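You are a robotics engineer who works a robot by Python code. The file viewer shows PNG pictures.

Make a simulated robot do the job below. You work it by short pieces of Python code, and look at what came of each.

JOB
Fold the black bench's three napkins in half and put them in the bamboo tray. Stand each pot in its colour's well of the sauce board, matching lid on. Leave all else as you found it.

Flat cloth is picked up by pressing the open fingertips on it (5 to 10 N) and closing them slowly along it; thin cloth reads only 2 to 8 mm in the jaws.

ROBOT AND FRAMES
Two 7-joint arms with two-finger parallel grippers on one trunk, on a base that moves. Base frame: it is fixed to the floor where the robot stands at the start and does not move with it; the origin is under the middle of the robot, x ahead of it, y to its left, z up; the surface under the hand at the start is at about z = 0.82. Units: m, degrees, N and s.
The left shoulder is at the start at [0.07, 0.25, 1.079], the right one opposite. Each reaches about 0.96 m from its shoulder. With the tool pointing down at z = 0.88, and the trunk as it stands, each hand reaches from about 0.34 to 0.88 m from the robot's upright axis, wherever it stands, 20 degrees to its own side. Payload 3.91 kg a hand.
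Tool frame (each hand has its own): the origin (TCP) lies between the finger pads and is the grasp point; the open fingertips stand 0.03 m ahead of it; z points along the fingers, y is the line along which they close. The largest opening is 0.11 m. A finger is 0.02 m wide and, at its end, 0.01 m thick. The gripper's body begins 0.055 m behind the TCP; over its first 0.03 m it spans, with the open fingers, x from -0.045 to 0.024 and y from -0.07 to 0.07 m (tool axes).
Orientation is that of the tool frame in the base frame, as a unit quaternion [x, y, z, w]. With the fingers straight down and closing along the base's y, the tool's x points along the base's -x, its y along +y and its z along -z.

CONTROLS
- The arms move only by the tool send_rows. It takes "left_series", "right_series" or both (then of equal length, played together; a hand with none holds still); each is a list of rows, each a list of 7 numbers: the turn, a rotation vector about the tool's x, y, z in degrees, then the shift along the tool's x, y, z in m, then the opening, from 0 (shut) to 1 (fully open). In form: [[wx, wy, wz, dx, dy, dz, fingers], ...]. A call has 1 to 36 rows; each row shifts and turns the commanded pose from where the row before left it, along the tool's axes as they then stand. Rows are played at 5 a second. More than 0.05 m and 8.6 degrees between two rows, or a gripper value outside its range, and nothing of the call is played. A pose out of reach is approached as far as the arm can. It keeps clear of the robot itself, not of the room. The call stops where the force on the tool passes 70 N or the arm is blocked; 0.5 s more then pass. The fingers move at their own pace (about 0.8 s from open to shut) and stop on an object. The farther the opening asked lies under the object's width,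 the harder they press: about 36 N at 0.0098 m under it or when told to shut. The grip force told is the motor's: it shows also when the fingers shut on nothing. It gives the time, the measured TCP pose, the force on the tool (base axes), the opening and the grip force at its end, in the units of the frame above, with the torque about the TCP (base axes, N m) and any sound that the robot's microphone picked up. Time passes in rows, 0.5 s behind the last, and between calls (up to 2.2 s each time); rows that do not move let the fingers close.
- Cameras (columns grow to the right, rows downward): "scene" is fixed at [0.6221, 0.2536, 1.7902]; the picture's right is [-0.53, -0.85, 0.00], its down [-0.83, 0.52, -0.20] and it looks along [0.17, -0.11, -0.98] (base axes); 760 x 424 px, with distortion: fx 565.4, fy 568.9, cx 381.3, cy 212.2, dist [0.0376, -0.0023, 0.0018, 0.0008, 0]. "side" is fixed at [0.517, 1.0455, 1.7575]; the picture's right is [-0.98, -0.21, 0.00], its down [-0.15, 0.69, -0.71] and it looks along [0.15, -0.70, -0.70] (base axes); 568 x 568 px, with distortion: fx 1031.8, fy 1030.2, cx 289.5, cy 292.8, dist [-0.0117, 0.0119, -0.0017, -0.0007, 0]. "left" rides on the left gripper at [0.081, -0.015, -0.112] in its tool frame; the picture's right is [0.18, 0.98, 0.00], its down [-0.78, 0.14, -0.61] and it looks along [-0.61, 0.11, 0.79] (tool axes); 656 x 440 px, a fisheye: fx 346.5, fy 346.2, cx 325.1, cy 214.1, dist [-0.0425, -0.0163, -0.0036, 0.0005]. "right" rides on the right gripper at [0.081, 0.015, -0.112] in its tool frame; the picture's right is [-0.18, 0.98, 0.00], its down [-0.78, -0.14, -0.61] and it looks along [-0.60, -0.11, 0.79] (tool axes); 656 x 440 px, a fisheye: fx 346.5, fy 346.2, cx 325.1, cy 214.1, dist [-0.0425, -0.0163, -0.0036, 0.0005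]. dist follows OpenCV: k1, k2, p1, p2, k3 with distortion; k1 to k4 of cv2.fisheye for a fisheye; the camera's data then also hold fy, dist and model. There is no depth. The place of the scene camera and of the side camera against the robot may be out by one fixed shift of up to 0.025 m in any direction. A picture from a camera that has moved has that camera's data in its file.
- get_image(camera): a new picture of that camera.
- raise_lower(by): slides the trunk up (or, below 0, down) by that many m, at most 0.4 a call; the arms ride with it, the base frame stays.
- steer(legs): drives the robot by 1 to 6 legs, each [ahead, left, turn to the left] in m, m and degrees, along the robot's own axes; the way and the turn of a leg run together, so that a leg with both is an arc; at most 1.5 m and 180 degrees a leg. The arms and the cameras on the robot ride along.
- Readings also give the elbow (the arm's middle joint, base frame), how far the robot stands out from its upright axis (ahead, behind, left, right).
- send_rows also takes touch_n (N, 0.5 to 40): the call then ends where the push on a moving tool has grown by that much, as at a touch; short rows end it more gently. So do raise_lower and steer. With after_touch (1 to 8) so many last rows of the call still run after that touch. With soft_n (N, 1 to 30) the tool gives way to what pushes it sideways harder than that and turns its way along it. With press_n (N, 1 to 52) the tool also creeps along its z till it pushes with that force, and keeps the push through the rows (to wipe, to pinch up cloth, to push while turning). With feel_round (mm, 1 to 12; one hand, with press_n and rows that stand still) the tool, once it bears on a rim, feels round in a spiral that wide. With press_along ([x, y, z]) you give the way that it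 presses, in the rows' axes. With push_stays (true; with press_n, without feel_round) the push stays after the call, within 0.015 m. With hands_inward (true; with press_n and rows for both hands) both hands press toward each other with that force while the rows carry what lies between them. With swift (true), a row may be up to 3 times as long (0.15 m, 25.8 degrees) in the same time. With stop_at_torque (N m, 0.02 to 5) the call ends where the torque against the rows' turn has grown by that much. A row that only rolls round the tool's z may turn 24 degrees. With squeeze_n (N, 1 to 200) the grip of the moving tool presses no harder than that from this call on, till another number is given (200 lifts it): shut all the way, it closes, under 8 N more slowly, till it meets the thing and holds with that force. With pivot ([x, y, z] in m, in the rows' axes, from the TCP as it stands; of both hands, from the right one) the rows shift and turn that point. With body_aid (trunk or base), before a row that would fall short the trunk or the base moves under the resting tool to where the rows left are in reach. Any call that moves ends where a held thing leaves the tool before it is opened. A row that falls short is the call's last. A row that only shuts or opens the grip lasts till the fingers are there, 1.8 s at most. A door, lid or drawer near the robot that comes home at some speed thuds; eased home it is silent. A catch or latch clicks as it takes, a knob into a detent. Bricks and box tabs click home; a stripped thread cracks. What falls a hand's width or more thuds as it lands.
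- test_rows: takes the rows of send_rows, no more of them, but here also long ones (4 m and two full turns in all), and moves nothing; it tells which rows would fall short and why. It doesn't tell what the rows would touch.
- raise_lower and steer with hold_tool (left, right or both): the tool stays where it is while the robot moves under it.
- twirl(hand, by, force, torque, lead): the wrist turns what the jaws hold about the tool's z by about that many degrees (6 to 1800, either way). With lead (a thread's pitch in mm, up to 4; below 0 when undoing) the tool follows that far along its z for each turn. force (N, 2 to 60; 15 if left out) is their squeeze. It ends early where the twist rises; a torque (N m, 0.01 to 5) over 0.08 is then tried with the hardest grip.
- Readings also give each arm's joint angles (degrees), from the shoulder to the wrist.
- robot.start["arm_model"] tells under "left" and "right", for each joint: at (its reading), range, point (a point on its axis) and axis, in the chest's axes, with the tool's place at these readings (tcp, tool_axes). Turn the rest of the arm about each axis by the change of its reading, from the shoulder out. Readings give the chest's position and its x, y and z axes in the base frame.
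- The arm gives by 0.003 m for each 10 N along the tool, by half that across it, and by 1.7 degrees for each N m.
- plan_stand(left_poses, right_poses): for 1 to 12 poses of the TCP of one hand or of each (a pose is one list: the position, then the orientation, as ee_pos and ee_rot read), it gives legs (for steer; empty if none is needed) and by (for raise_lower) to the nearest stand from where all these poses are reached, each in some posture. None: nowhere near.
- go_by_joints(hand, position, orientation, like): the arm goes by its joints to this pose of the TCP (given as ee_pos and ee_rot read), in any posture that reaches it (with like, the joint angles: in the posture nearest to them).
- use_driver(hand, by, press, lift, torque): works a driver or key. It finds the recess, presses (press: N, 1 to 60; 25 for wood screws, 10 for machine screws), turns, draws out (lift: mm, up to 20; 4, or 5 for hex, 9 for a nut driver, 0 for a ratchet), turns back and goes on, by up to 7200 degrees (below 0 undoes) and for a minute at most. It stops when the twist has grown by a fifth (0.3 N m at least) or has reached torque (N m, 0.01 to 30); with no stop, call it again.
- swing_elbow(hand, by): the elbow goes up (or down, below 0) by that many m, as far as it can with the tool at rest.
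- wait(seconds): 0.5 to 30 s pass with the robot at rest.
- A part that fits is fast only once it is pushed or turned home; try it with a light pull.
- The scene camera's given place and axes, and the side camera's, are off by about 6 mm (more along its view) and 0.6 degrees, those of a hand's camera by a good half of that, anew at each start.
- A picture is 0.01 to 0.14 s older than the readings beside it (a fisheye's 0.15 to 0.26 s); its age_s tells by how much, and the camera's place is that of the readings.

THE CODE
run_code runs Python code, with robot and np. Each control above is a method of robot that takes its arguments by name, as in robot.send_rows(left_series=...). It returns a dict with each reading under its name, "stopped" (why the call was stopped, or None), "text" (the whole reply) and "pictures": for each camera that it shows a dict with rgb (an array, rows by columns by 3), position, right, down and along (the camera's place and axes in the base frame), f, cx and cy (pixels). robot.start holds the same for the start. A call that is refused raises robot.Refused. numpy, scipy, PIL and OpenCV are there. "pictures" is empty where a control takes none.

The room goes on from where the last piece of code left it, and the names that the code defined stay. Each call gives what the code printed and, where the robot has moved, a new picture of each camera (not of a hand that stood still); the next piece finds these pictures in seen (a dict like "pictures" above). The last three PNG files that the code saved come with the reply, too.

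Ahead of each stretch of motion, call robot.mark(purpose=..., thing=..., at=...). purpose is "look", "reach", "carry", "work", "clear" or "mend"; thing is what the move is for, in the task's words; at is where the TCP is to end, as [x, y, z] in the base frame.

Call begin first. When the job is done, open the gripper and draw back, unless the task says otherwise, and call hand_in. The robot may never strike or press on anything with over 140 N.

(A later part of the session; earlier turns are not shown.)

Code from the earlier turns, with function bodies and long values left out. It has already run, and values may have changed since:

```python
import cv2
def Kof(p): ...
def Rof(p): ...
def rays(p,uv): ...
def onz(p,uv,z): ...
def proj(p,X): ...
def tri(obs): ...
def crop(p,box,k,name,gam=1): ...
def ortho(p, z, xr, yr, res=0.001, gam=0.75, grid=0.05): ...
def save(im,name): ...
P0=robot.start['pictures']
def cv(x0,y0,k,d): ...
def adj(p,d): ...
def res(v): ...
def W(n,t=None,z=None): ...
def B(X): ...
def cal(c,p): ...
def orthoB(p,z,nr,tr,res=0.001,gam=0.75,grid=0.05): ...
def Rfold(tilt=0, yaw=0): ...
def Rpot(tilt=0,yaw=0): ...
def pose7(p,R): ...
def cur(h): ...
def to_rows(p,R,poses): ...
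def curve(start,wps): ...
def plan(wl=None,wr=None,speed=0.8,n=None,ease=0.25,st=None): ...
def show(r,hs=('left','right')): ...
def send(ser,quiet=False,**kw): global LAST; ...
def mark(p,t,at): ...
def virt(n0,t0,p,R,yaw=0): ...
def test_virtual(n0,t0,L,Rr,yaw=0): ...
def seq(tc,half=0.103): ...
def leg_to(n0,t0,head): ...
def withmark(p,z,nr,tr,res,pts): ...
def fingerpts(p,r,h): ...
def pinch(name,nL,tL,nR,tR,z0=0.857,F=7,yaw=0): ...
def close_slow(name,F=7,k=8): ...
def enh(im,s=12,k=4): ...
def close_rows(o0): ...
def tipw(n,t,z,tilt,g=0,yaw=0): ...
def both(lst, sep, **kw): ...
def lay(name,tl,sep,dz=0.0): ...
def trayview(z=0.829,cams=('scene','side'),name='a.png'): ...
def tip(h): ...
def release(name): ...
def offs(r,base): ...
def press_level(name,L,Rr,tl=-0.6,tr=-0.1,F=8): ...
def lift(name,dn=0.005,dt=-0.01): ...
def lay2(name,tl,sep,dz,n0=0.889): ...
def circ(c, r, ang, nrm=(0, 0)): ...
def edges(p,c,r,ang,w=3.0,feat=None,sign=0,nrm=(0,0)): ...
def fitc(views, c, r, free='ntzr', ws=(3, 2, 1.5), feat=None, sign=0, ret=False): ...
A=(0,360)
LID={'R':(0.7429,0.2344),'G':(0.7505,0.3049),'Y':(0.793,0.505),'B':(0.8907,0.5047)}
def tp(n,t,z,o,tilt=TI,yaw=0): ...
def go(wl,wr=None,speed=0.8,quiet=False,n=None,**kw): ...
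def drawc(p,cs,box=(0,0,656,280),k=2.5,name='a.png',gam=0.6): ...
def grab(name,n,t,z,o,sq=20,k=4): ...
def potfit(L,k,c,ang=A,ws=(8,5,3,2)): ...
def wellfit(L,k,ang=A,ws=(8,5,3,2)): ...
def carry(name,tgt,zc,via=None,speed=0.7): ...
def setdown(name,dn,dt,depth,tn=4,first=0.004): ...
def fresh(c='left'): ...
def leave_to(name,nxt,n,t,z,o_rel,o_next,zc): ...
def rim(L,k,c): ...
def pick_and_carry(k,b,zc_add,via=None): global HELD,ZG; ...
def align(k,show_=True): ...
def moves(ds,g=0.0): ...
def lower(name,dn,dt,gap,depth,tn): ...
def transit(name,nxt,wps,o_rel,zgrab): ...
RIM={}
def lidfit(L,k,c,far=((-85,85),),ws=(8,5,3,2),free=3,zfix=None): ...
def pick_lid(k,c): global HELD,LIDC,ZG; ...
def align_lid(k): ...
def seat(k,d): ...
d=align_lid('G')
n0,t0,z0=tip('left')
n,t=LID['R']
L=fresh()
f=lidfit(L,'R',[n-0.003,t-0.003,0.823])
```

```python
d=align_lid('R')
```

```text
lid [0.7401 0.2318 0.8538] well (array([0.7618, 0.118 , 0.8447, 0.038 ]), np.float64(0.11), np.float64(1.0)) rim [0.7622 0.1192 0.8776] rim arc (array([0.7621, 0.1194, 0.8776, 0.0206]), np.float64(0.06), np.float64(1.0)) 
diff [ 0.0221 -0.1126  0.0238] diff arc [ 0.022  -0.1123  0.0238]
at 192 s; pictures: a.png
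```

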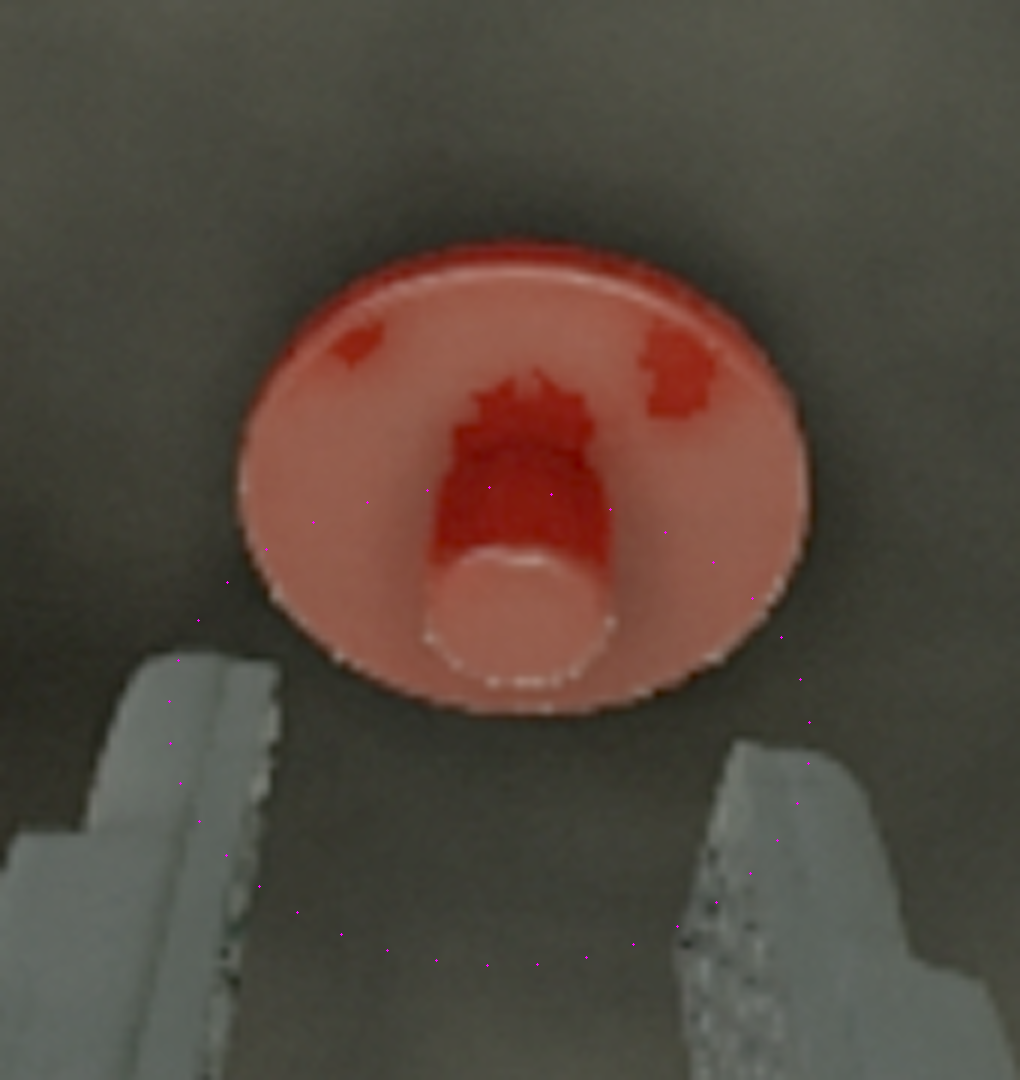

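```python
L=fresh(); f=lidfit(L,'R',f[0]); w=wellfit(L,'R',(85,275)); print(f,w)
c=f[0]-w[0][:3]+np.array([0.7644,0.1175,0.8472]); print(c)
c=np.array([(c[0]+0.740)/2,(c[1]+0.2322)/2,0.8226])
r=pick_lid('R',c)
```

```text
(array([0.7376, 0.233 , 0.8184]), np.float64(0.12), np.float64(1.0)) (array([0.7618, 0.118 , 0.8447, 0.038 ]), np.float64(0.12), np.float64(1.0))
[0.7402 0.2325 0.8209]
t 194.1 stopped None base [0.0858, 0.0568, 14.7] chest z 1.0753
left B [0.7371 0.2336 0.858 ] z-ax [ 0.252 -0.    -0.968] y-ax [0.007 1.    0.002] F [-0.4  0.5 -0.1] M [-0.06 -0.04 -0.02] open 0.0144 grip 36.2 
   q [83.2, 42.7, -85.6, 101.1, 72.5, -83.0, 58.6] elbow [0.47 0.54 1.04]
  > left_mean force: [-0.52, 0.27, 0.02]
  > right_mean force: [-0.01, 0.33, -0.26]
  > left joints allow a turn about the tool's z of: [230.0, -120.0]
in hand (array([0.7398, 0.233 , 0.8233]), np.float64(0.12), np.float64(1.0)) (array([0.7403, 0.233 , 0.8226]), np.float64(0.13), np.float64(0.94))
held [-0.0046 -0.0006 -0.006 ]
t 195.9 stopped None base [0.0858, 0.0568, 14.7] chest z 1.0736
left B [0.7614 0.1181 0.9297] z-ax [ 0.262  0.002 -0.965] y-ax [-0.001  1.     0.001] F [-0.7  0.2 -0.8] M [-0.01 -0.09  0.  ] open 0.0144 grip 36.4 
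   q [89.4, 26.7, -83.1, 91.7, 75.7, -90.2, 64.5] elbow [0.54 0.44 1.07]
  > left joints allow a turn about the tool's z of: [230.0, -110.0]
at 196 s; pictures: scene, left, side, b.png
```

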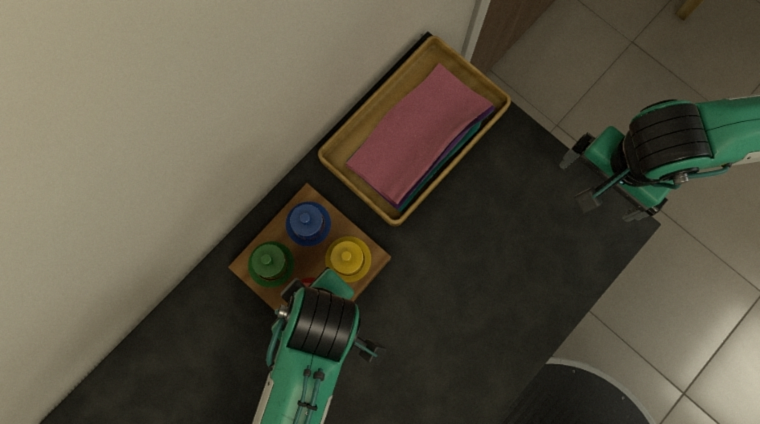

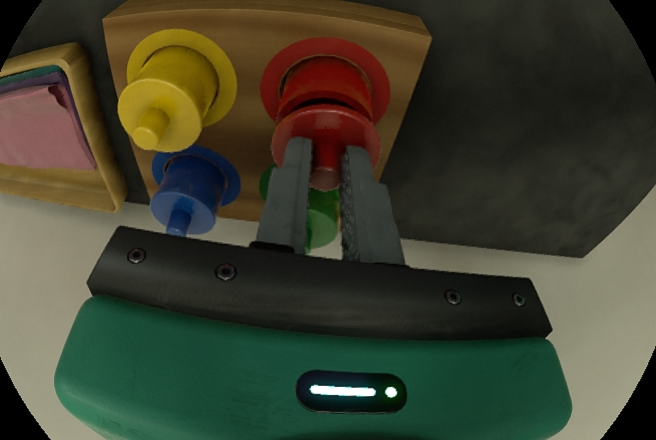

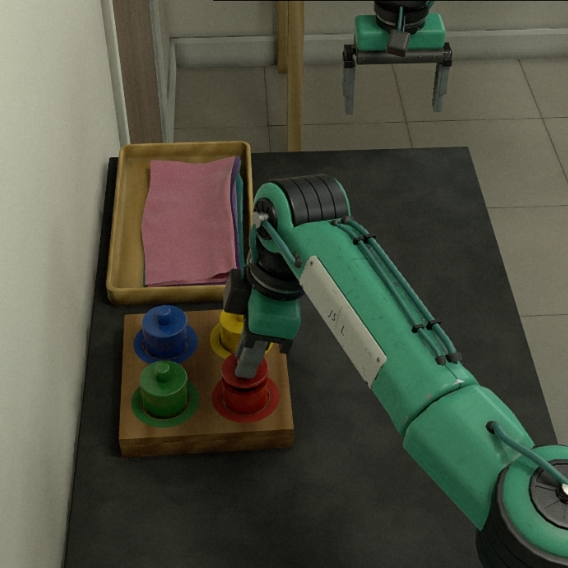

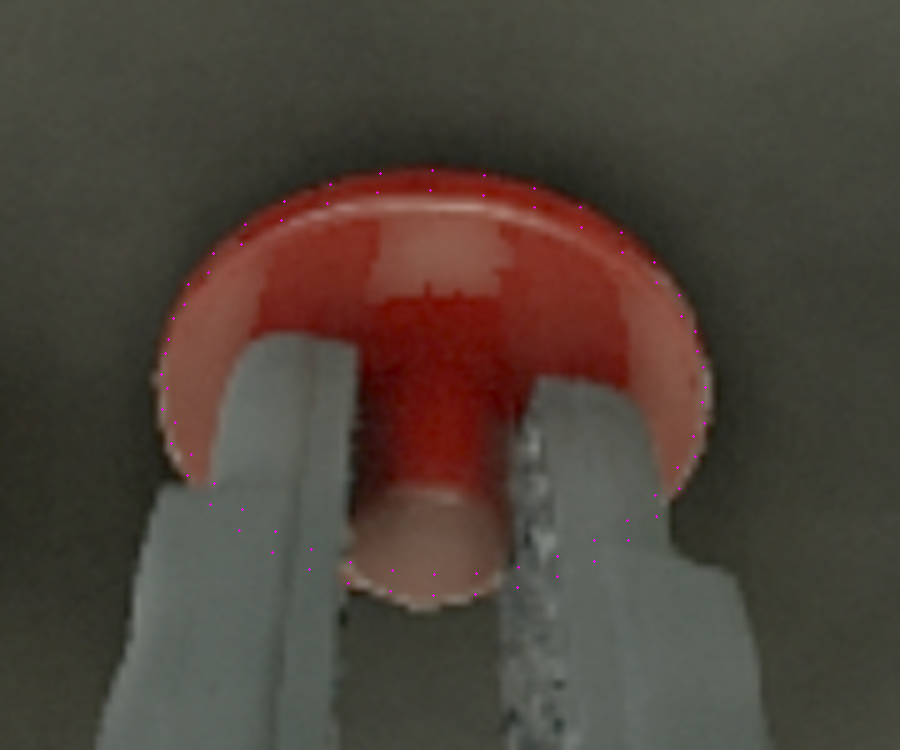

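```python
d=align_lid('R')
```

```text
lid [0.7646 0.1174 0.8946] well (array([0.7646, 0.1143, 0.8449, 0.038 ]), np.float64(0.13), np.float64(1.0)) rim [0.765  0.1155 0.8778] rim arc (array([0.7651, 0.1159, 0.8778, 0.0206]), np.float64(0.15), np.float64(0.95)) 
diff [ 0.0003 -0.0019 -0.0168] diff arc [ 0.0005 -0.0015 -0.0168]
at 196 s; pictures: a.png
```

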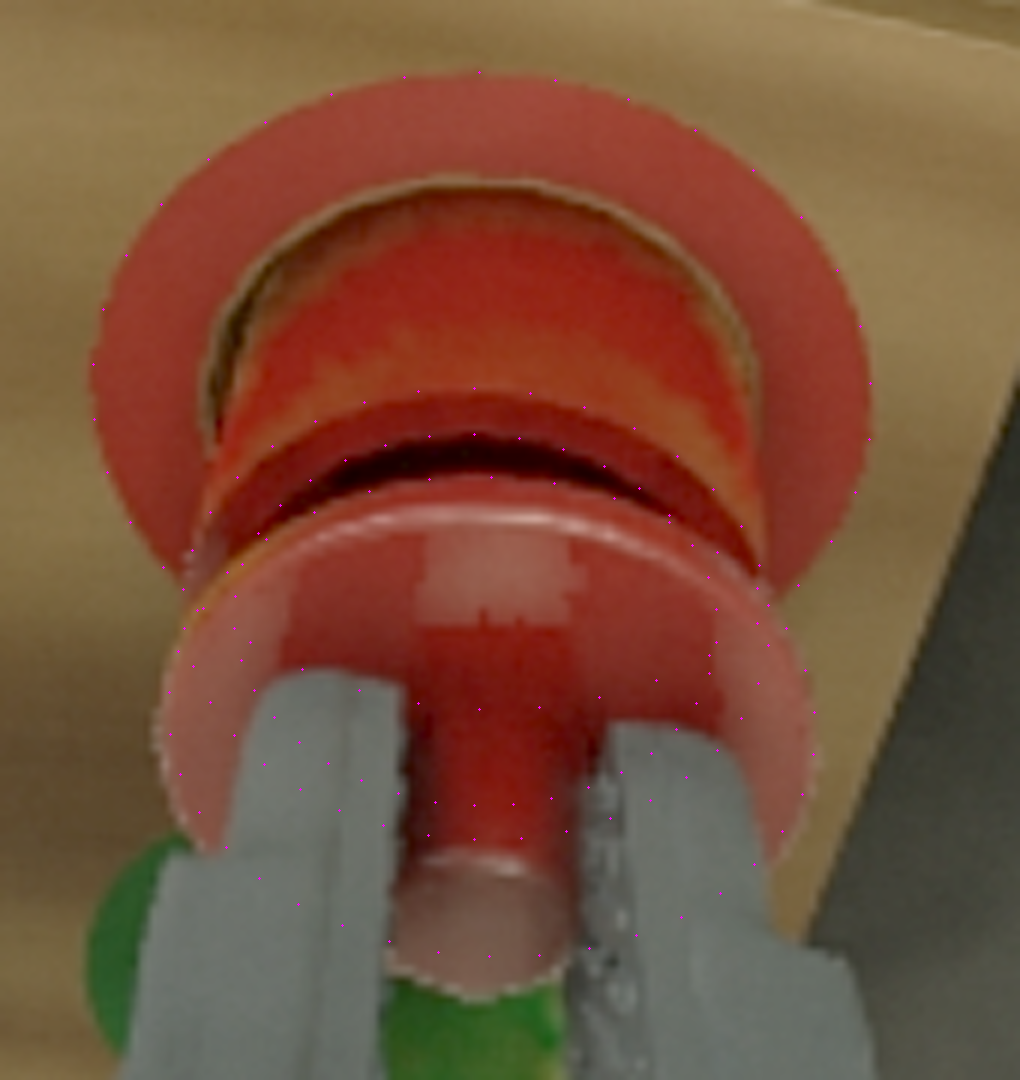

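```python
LAST=robot.wait(seconds=0.5)
d=align_lid('R')
```

```text
lid [0.7645 0.1174 0.8948] well (array([0.7637, 0.1165, 0.8476, 0.038 ]), np.float64(0.12), np.float64(1.0)) rim [0.7641 0.1176 0.8805] rim arc (array([0.7641, 0.118 , 0.8805, 0.0206]), np.float64(0.12), np.float64(0.95)) 
diff [-0.0004  0.0002 -0.0144] diff arc [-0.0003  0.0006 -0.0144]
at 196 s; pictures: scene, side, a.png
```

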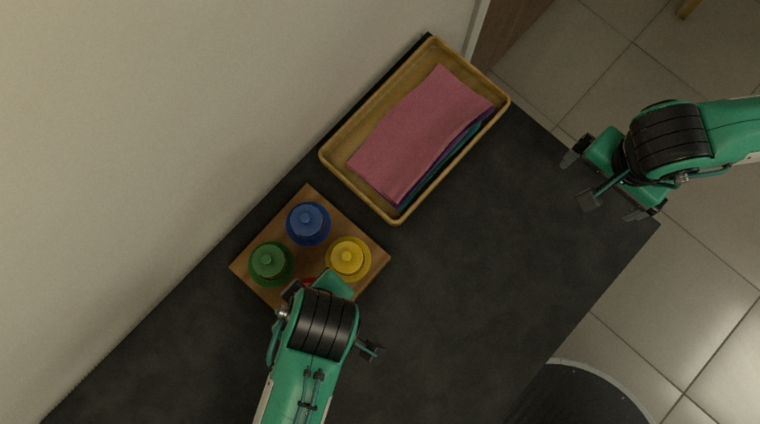

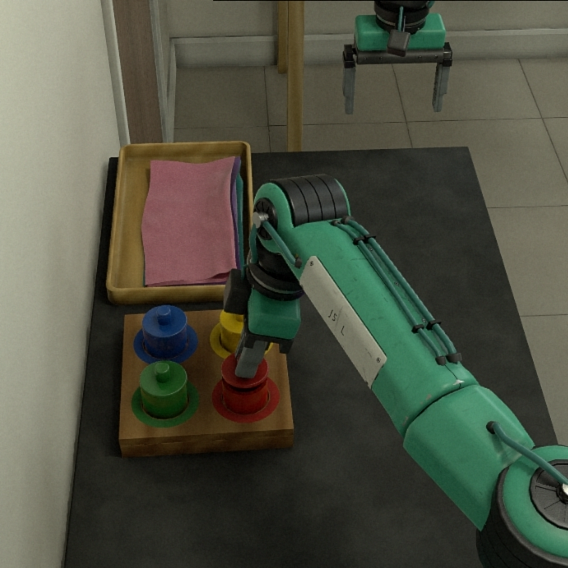

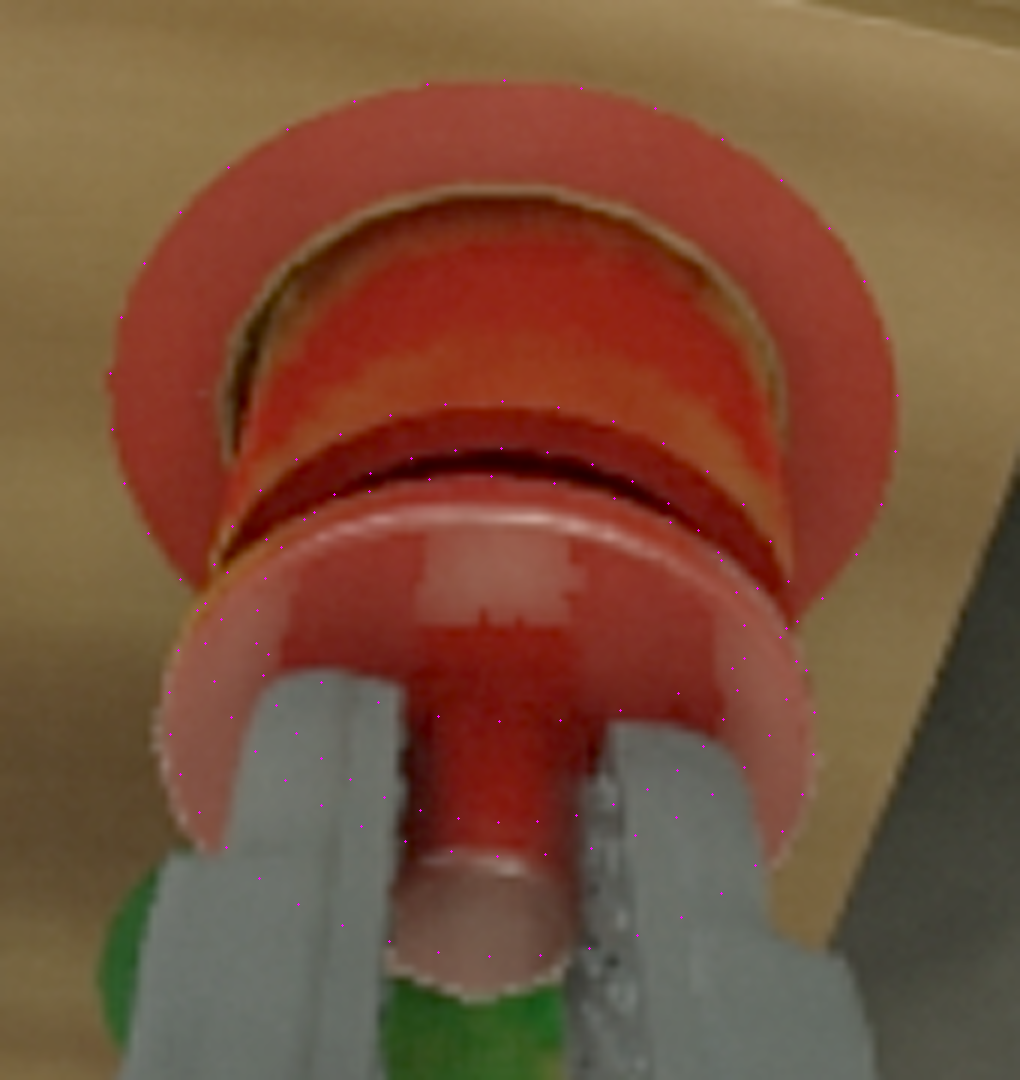

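```python
z=tip('left')[2]
r=seat('R',d+np.array([0.0002,0.0002,0]))
assert z-tip('left')[2]>-d[2]-0.0023-0.001
n0,t0,z0=tip('left')
wps=[tp(n0-0.001,t0,0.912,0.036),tp(n0-0.04,t0+0.02,0.945,0.07,12),tp(0.56,0.30,0.97,0.11,0)]
ser=plan(wps,speed=0.8,st={'left':(*cur('left'),0.034/0.11)}); ser['left_series']=[[0,0,0,0,0,0,0.034/0.11]]+ser['left_series']
tt=robot.test_rows(**ser)['text']; print(tt)
if tt.startswith('every'):
    mark('clear','red lid',wps[-1][0]); r=send(ser)
```

```text
t 198.4 stopped stopped in row 7 (left hand): the force on the tool changed by as much as was asked; the commanded pose now lies on the row's line, as far along as the tool got base [0.0858, 0.0568, 14.7] chest z 1.0736
left B [0.7612 0.1185 0.9175] z-ax [ 0.271 -0.001 -0.962] y-ax [-0.003  1.    -0.002] F [0.1 0.6 1.7] M [-0.08 -0.14  0.  ] open 0.0144 grip 35.8 
   q [88.8, 27.1, -84.2, 92.3, 74.7, -88.5, 65.0] elbow [0.53 0.45 1.07]
  > left joints allow a turn about the tool's z of: [230.0, -110.0]
  > stopped in row 7 (left hand): the force on the tool changed by as much as was asked; the commanded pose now lies on the row's line, as far along as the tool got
went down 0.012321597617716562 expected 0.01205382423826359
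every row is in reach
t 202.1 stopped None base [0.0858, 0.0568, 14.7] chest z 1.0723
left B [0.5603 0.3003 1.0007] z-ax [-0.008  0.001 -1.   ] y-ax [0.001 1.    0.001] F [-0.3  0.6  0.3] M [-0.08 -0.04 -0.01] open 0.108 grip 0.0 
   q [94.4, 59.2, -74.9, 122.2, 102.5, -104.7, 64.9] elbow [0.39 0.62 1.1 ]
  > left joints allow a turn about the tool's z of: [230.0, -110.0]
at 202 s; pictures: scene, left, side
```

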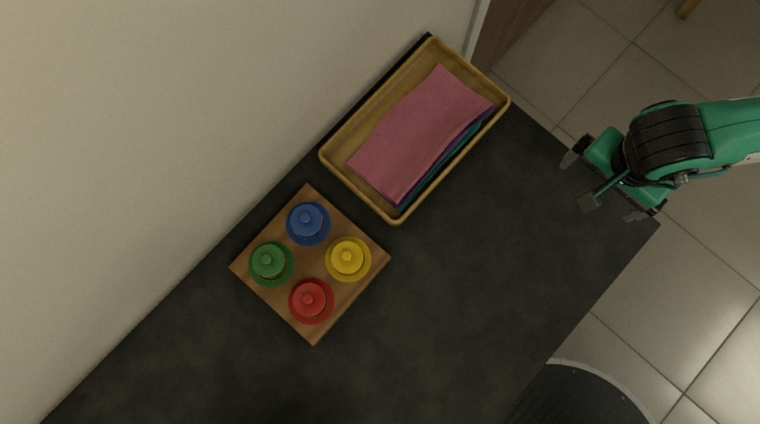

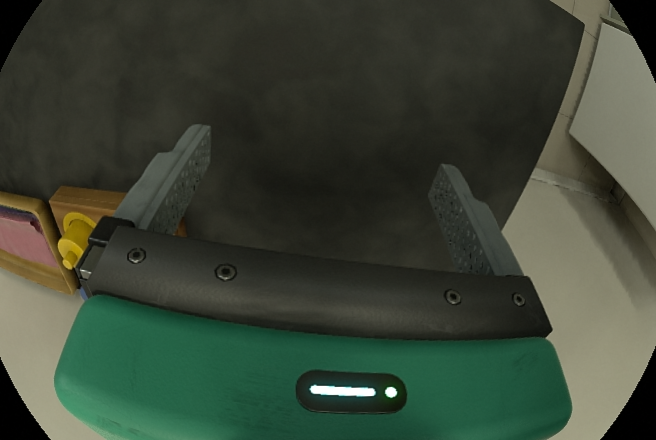

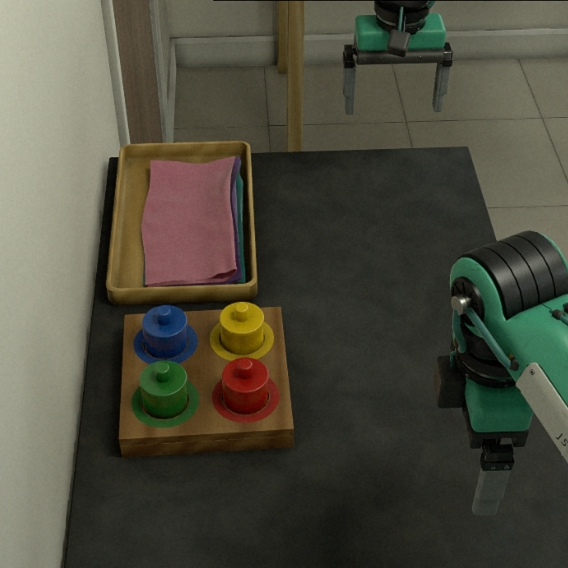

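```python
sc,sd=cal('scene',seen['scene']),cal('side',seen['side'])
for k in'BGYR':
    dsc=fitc([(sc,A),(sd,(100,260)),(sd,(-80,80))],[*RIM[k][:2],0.8885],0.0258,'ntz',ws=(2,1.5)); kn=fitc([(sc,A),(sd,A)],[*RIM[k][:2],0.9052],0.0075,'ntz',ws=(2,1.5))
    print(k,'disc-rim',dsc[0][:3]-RIM[k],dsc[1:],'knob-disc',kn[0][:3]-dsc[0][:3])
crop(seen['side'],(95,130,310,465),4,'a.png',0.7)
trayview(0.838,name='b.png')
save(cv2.addWeighted(P0['scene']['rgb'],0.5,seen['scene']['rgb'],0.5,0)[10:360,210:540].repeat(3,0).repeat(3,1),'c.png')
```

```text
B disc-rim [-0.0017 -0.0012  0.0035] (np.float64(0.19), np.float64(0.93)) knob-disc [-0.     -0.      0.0168]
G disc-rim [-0.0013 -0.0017  0.0034] (np.float64(0.13), np.float64(0.96)) knob-disc [ 0.0001 -0.0001  0.0165]
Y disc-rim [-0.0007  0.0009  0.0035] (np.float64(0.13), np.float64(1.0)) knob-disc [-0.0002  0.0001  0.0167]
R disc-rim [-0.0007 -0.002   0.0028] (np.float64(0.15), np.float64(0.94)) knob-disc [-0.0004  0.0002  0.0174]
at 202 s; pictures: a.png, b.png, c.png
```

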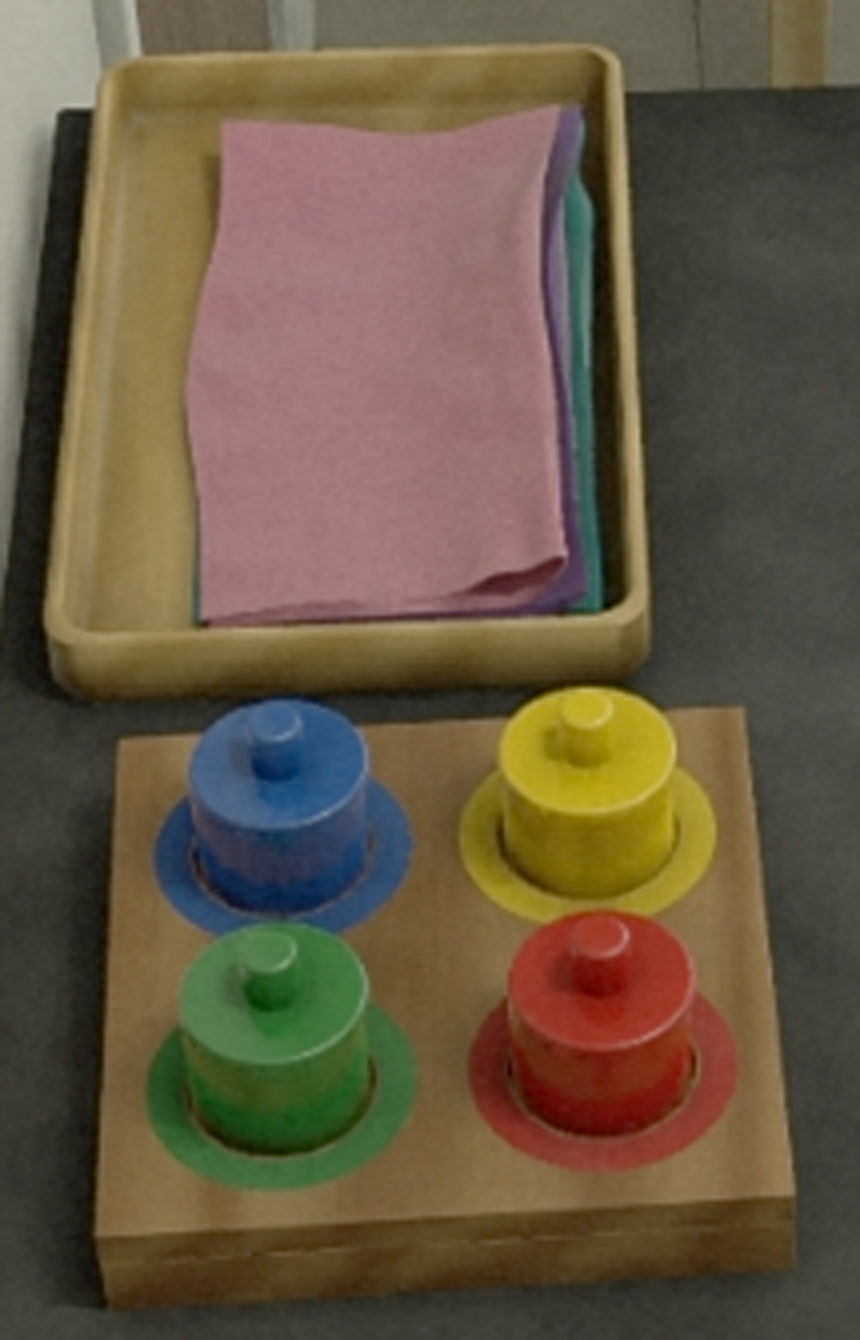

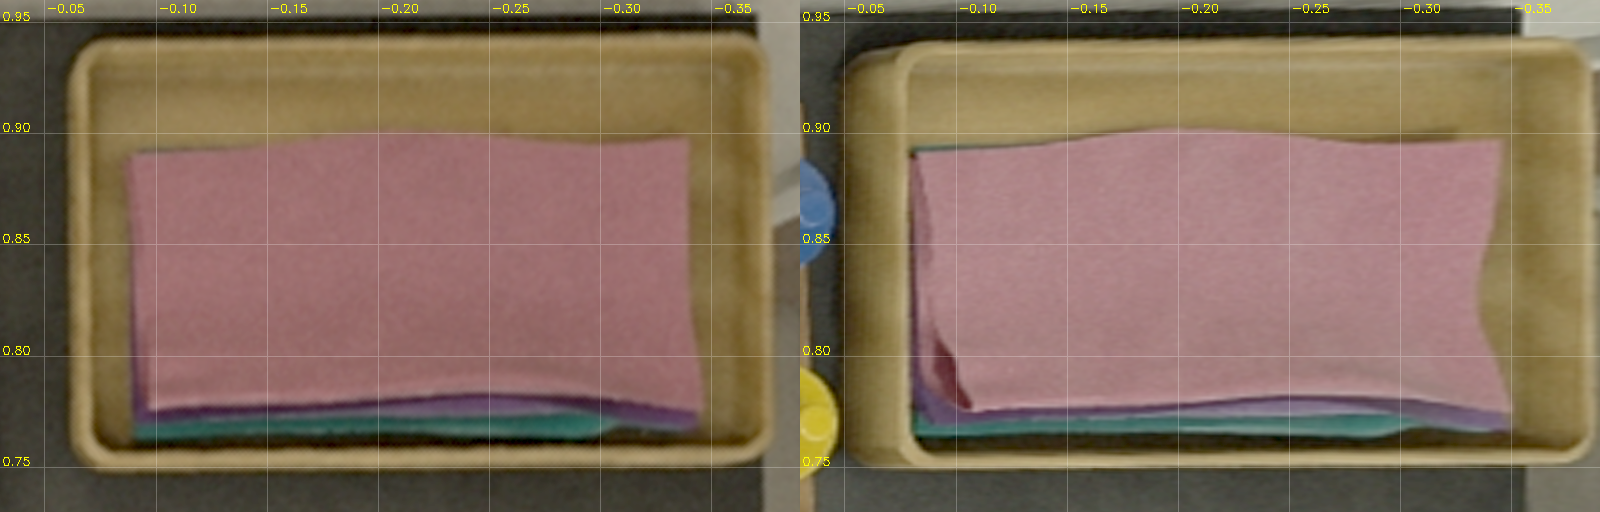

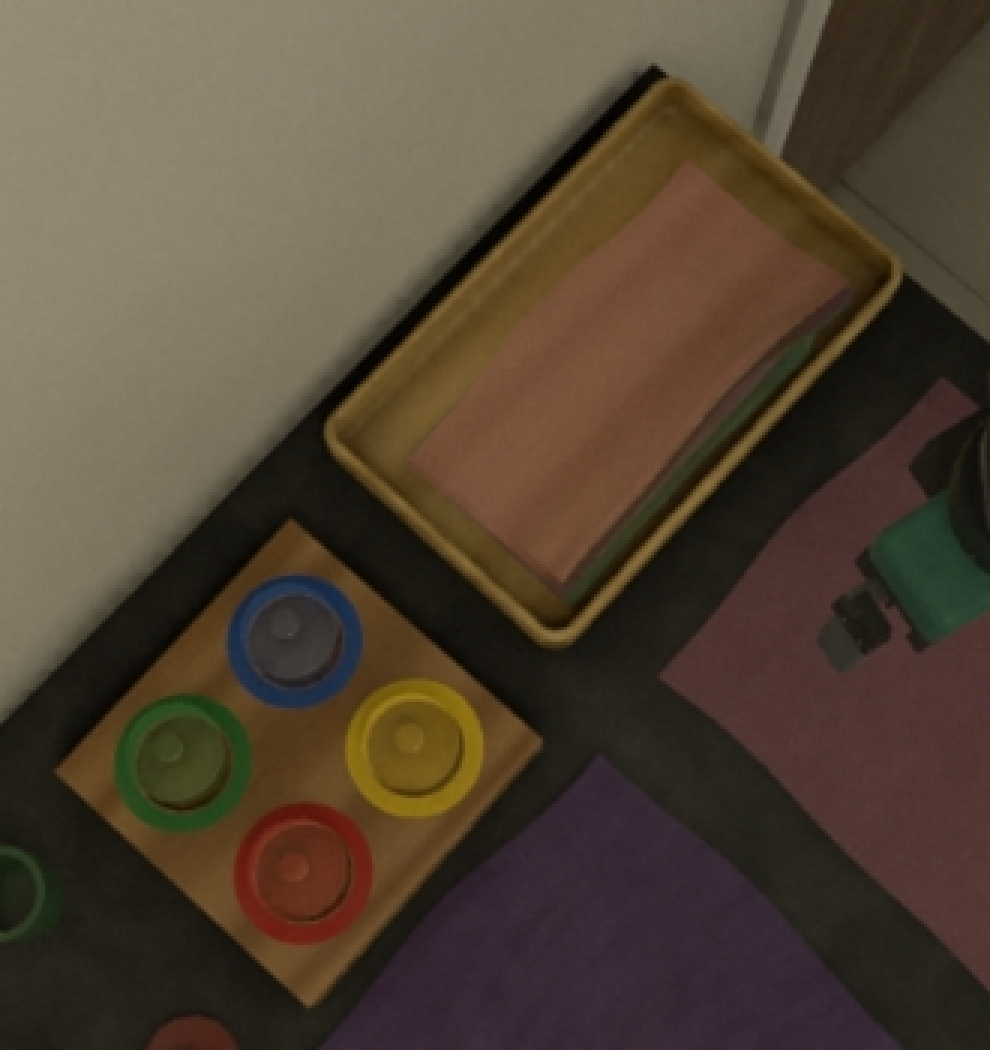

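Request:
hand_in()

```text
Handed in.
```

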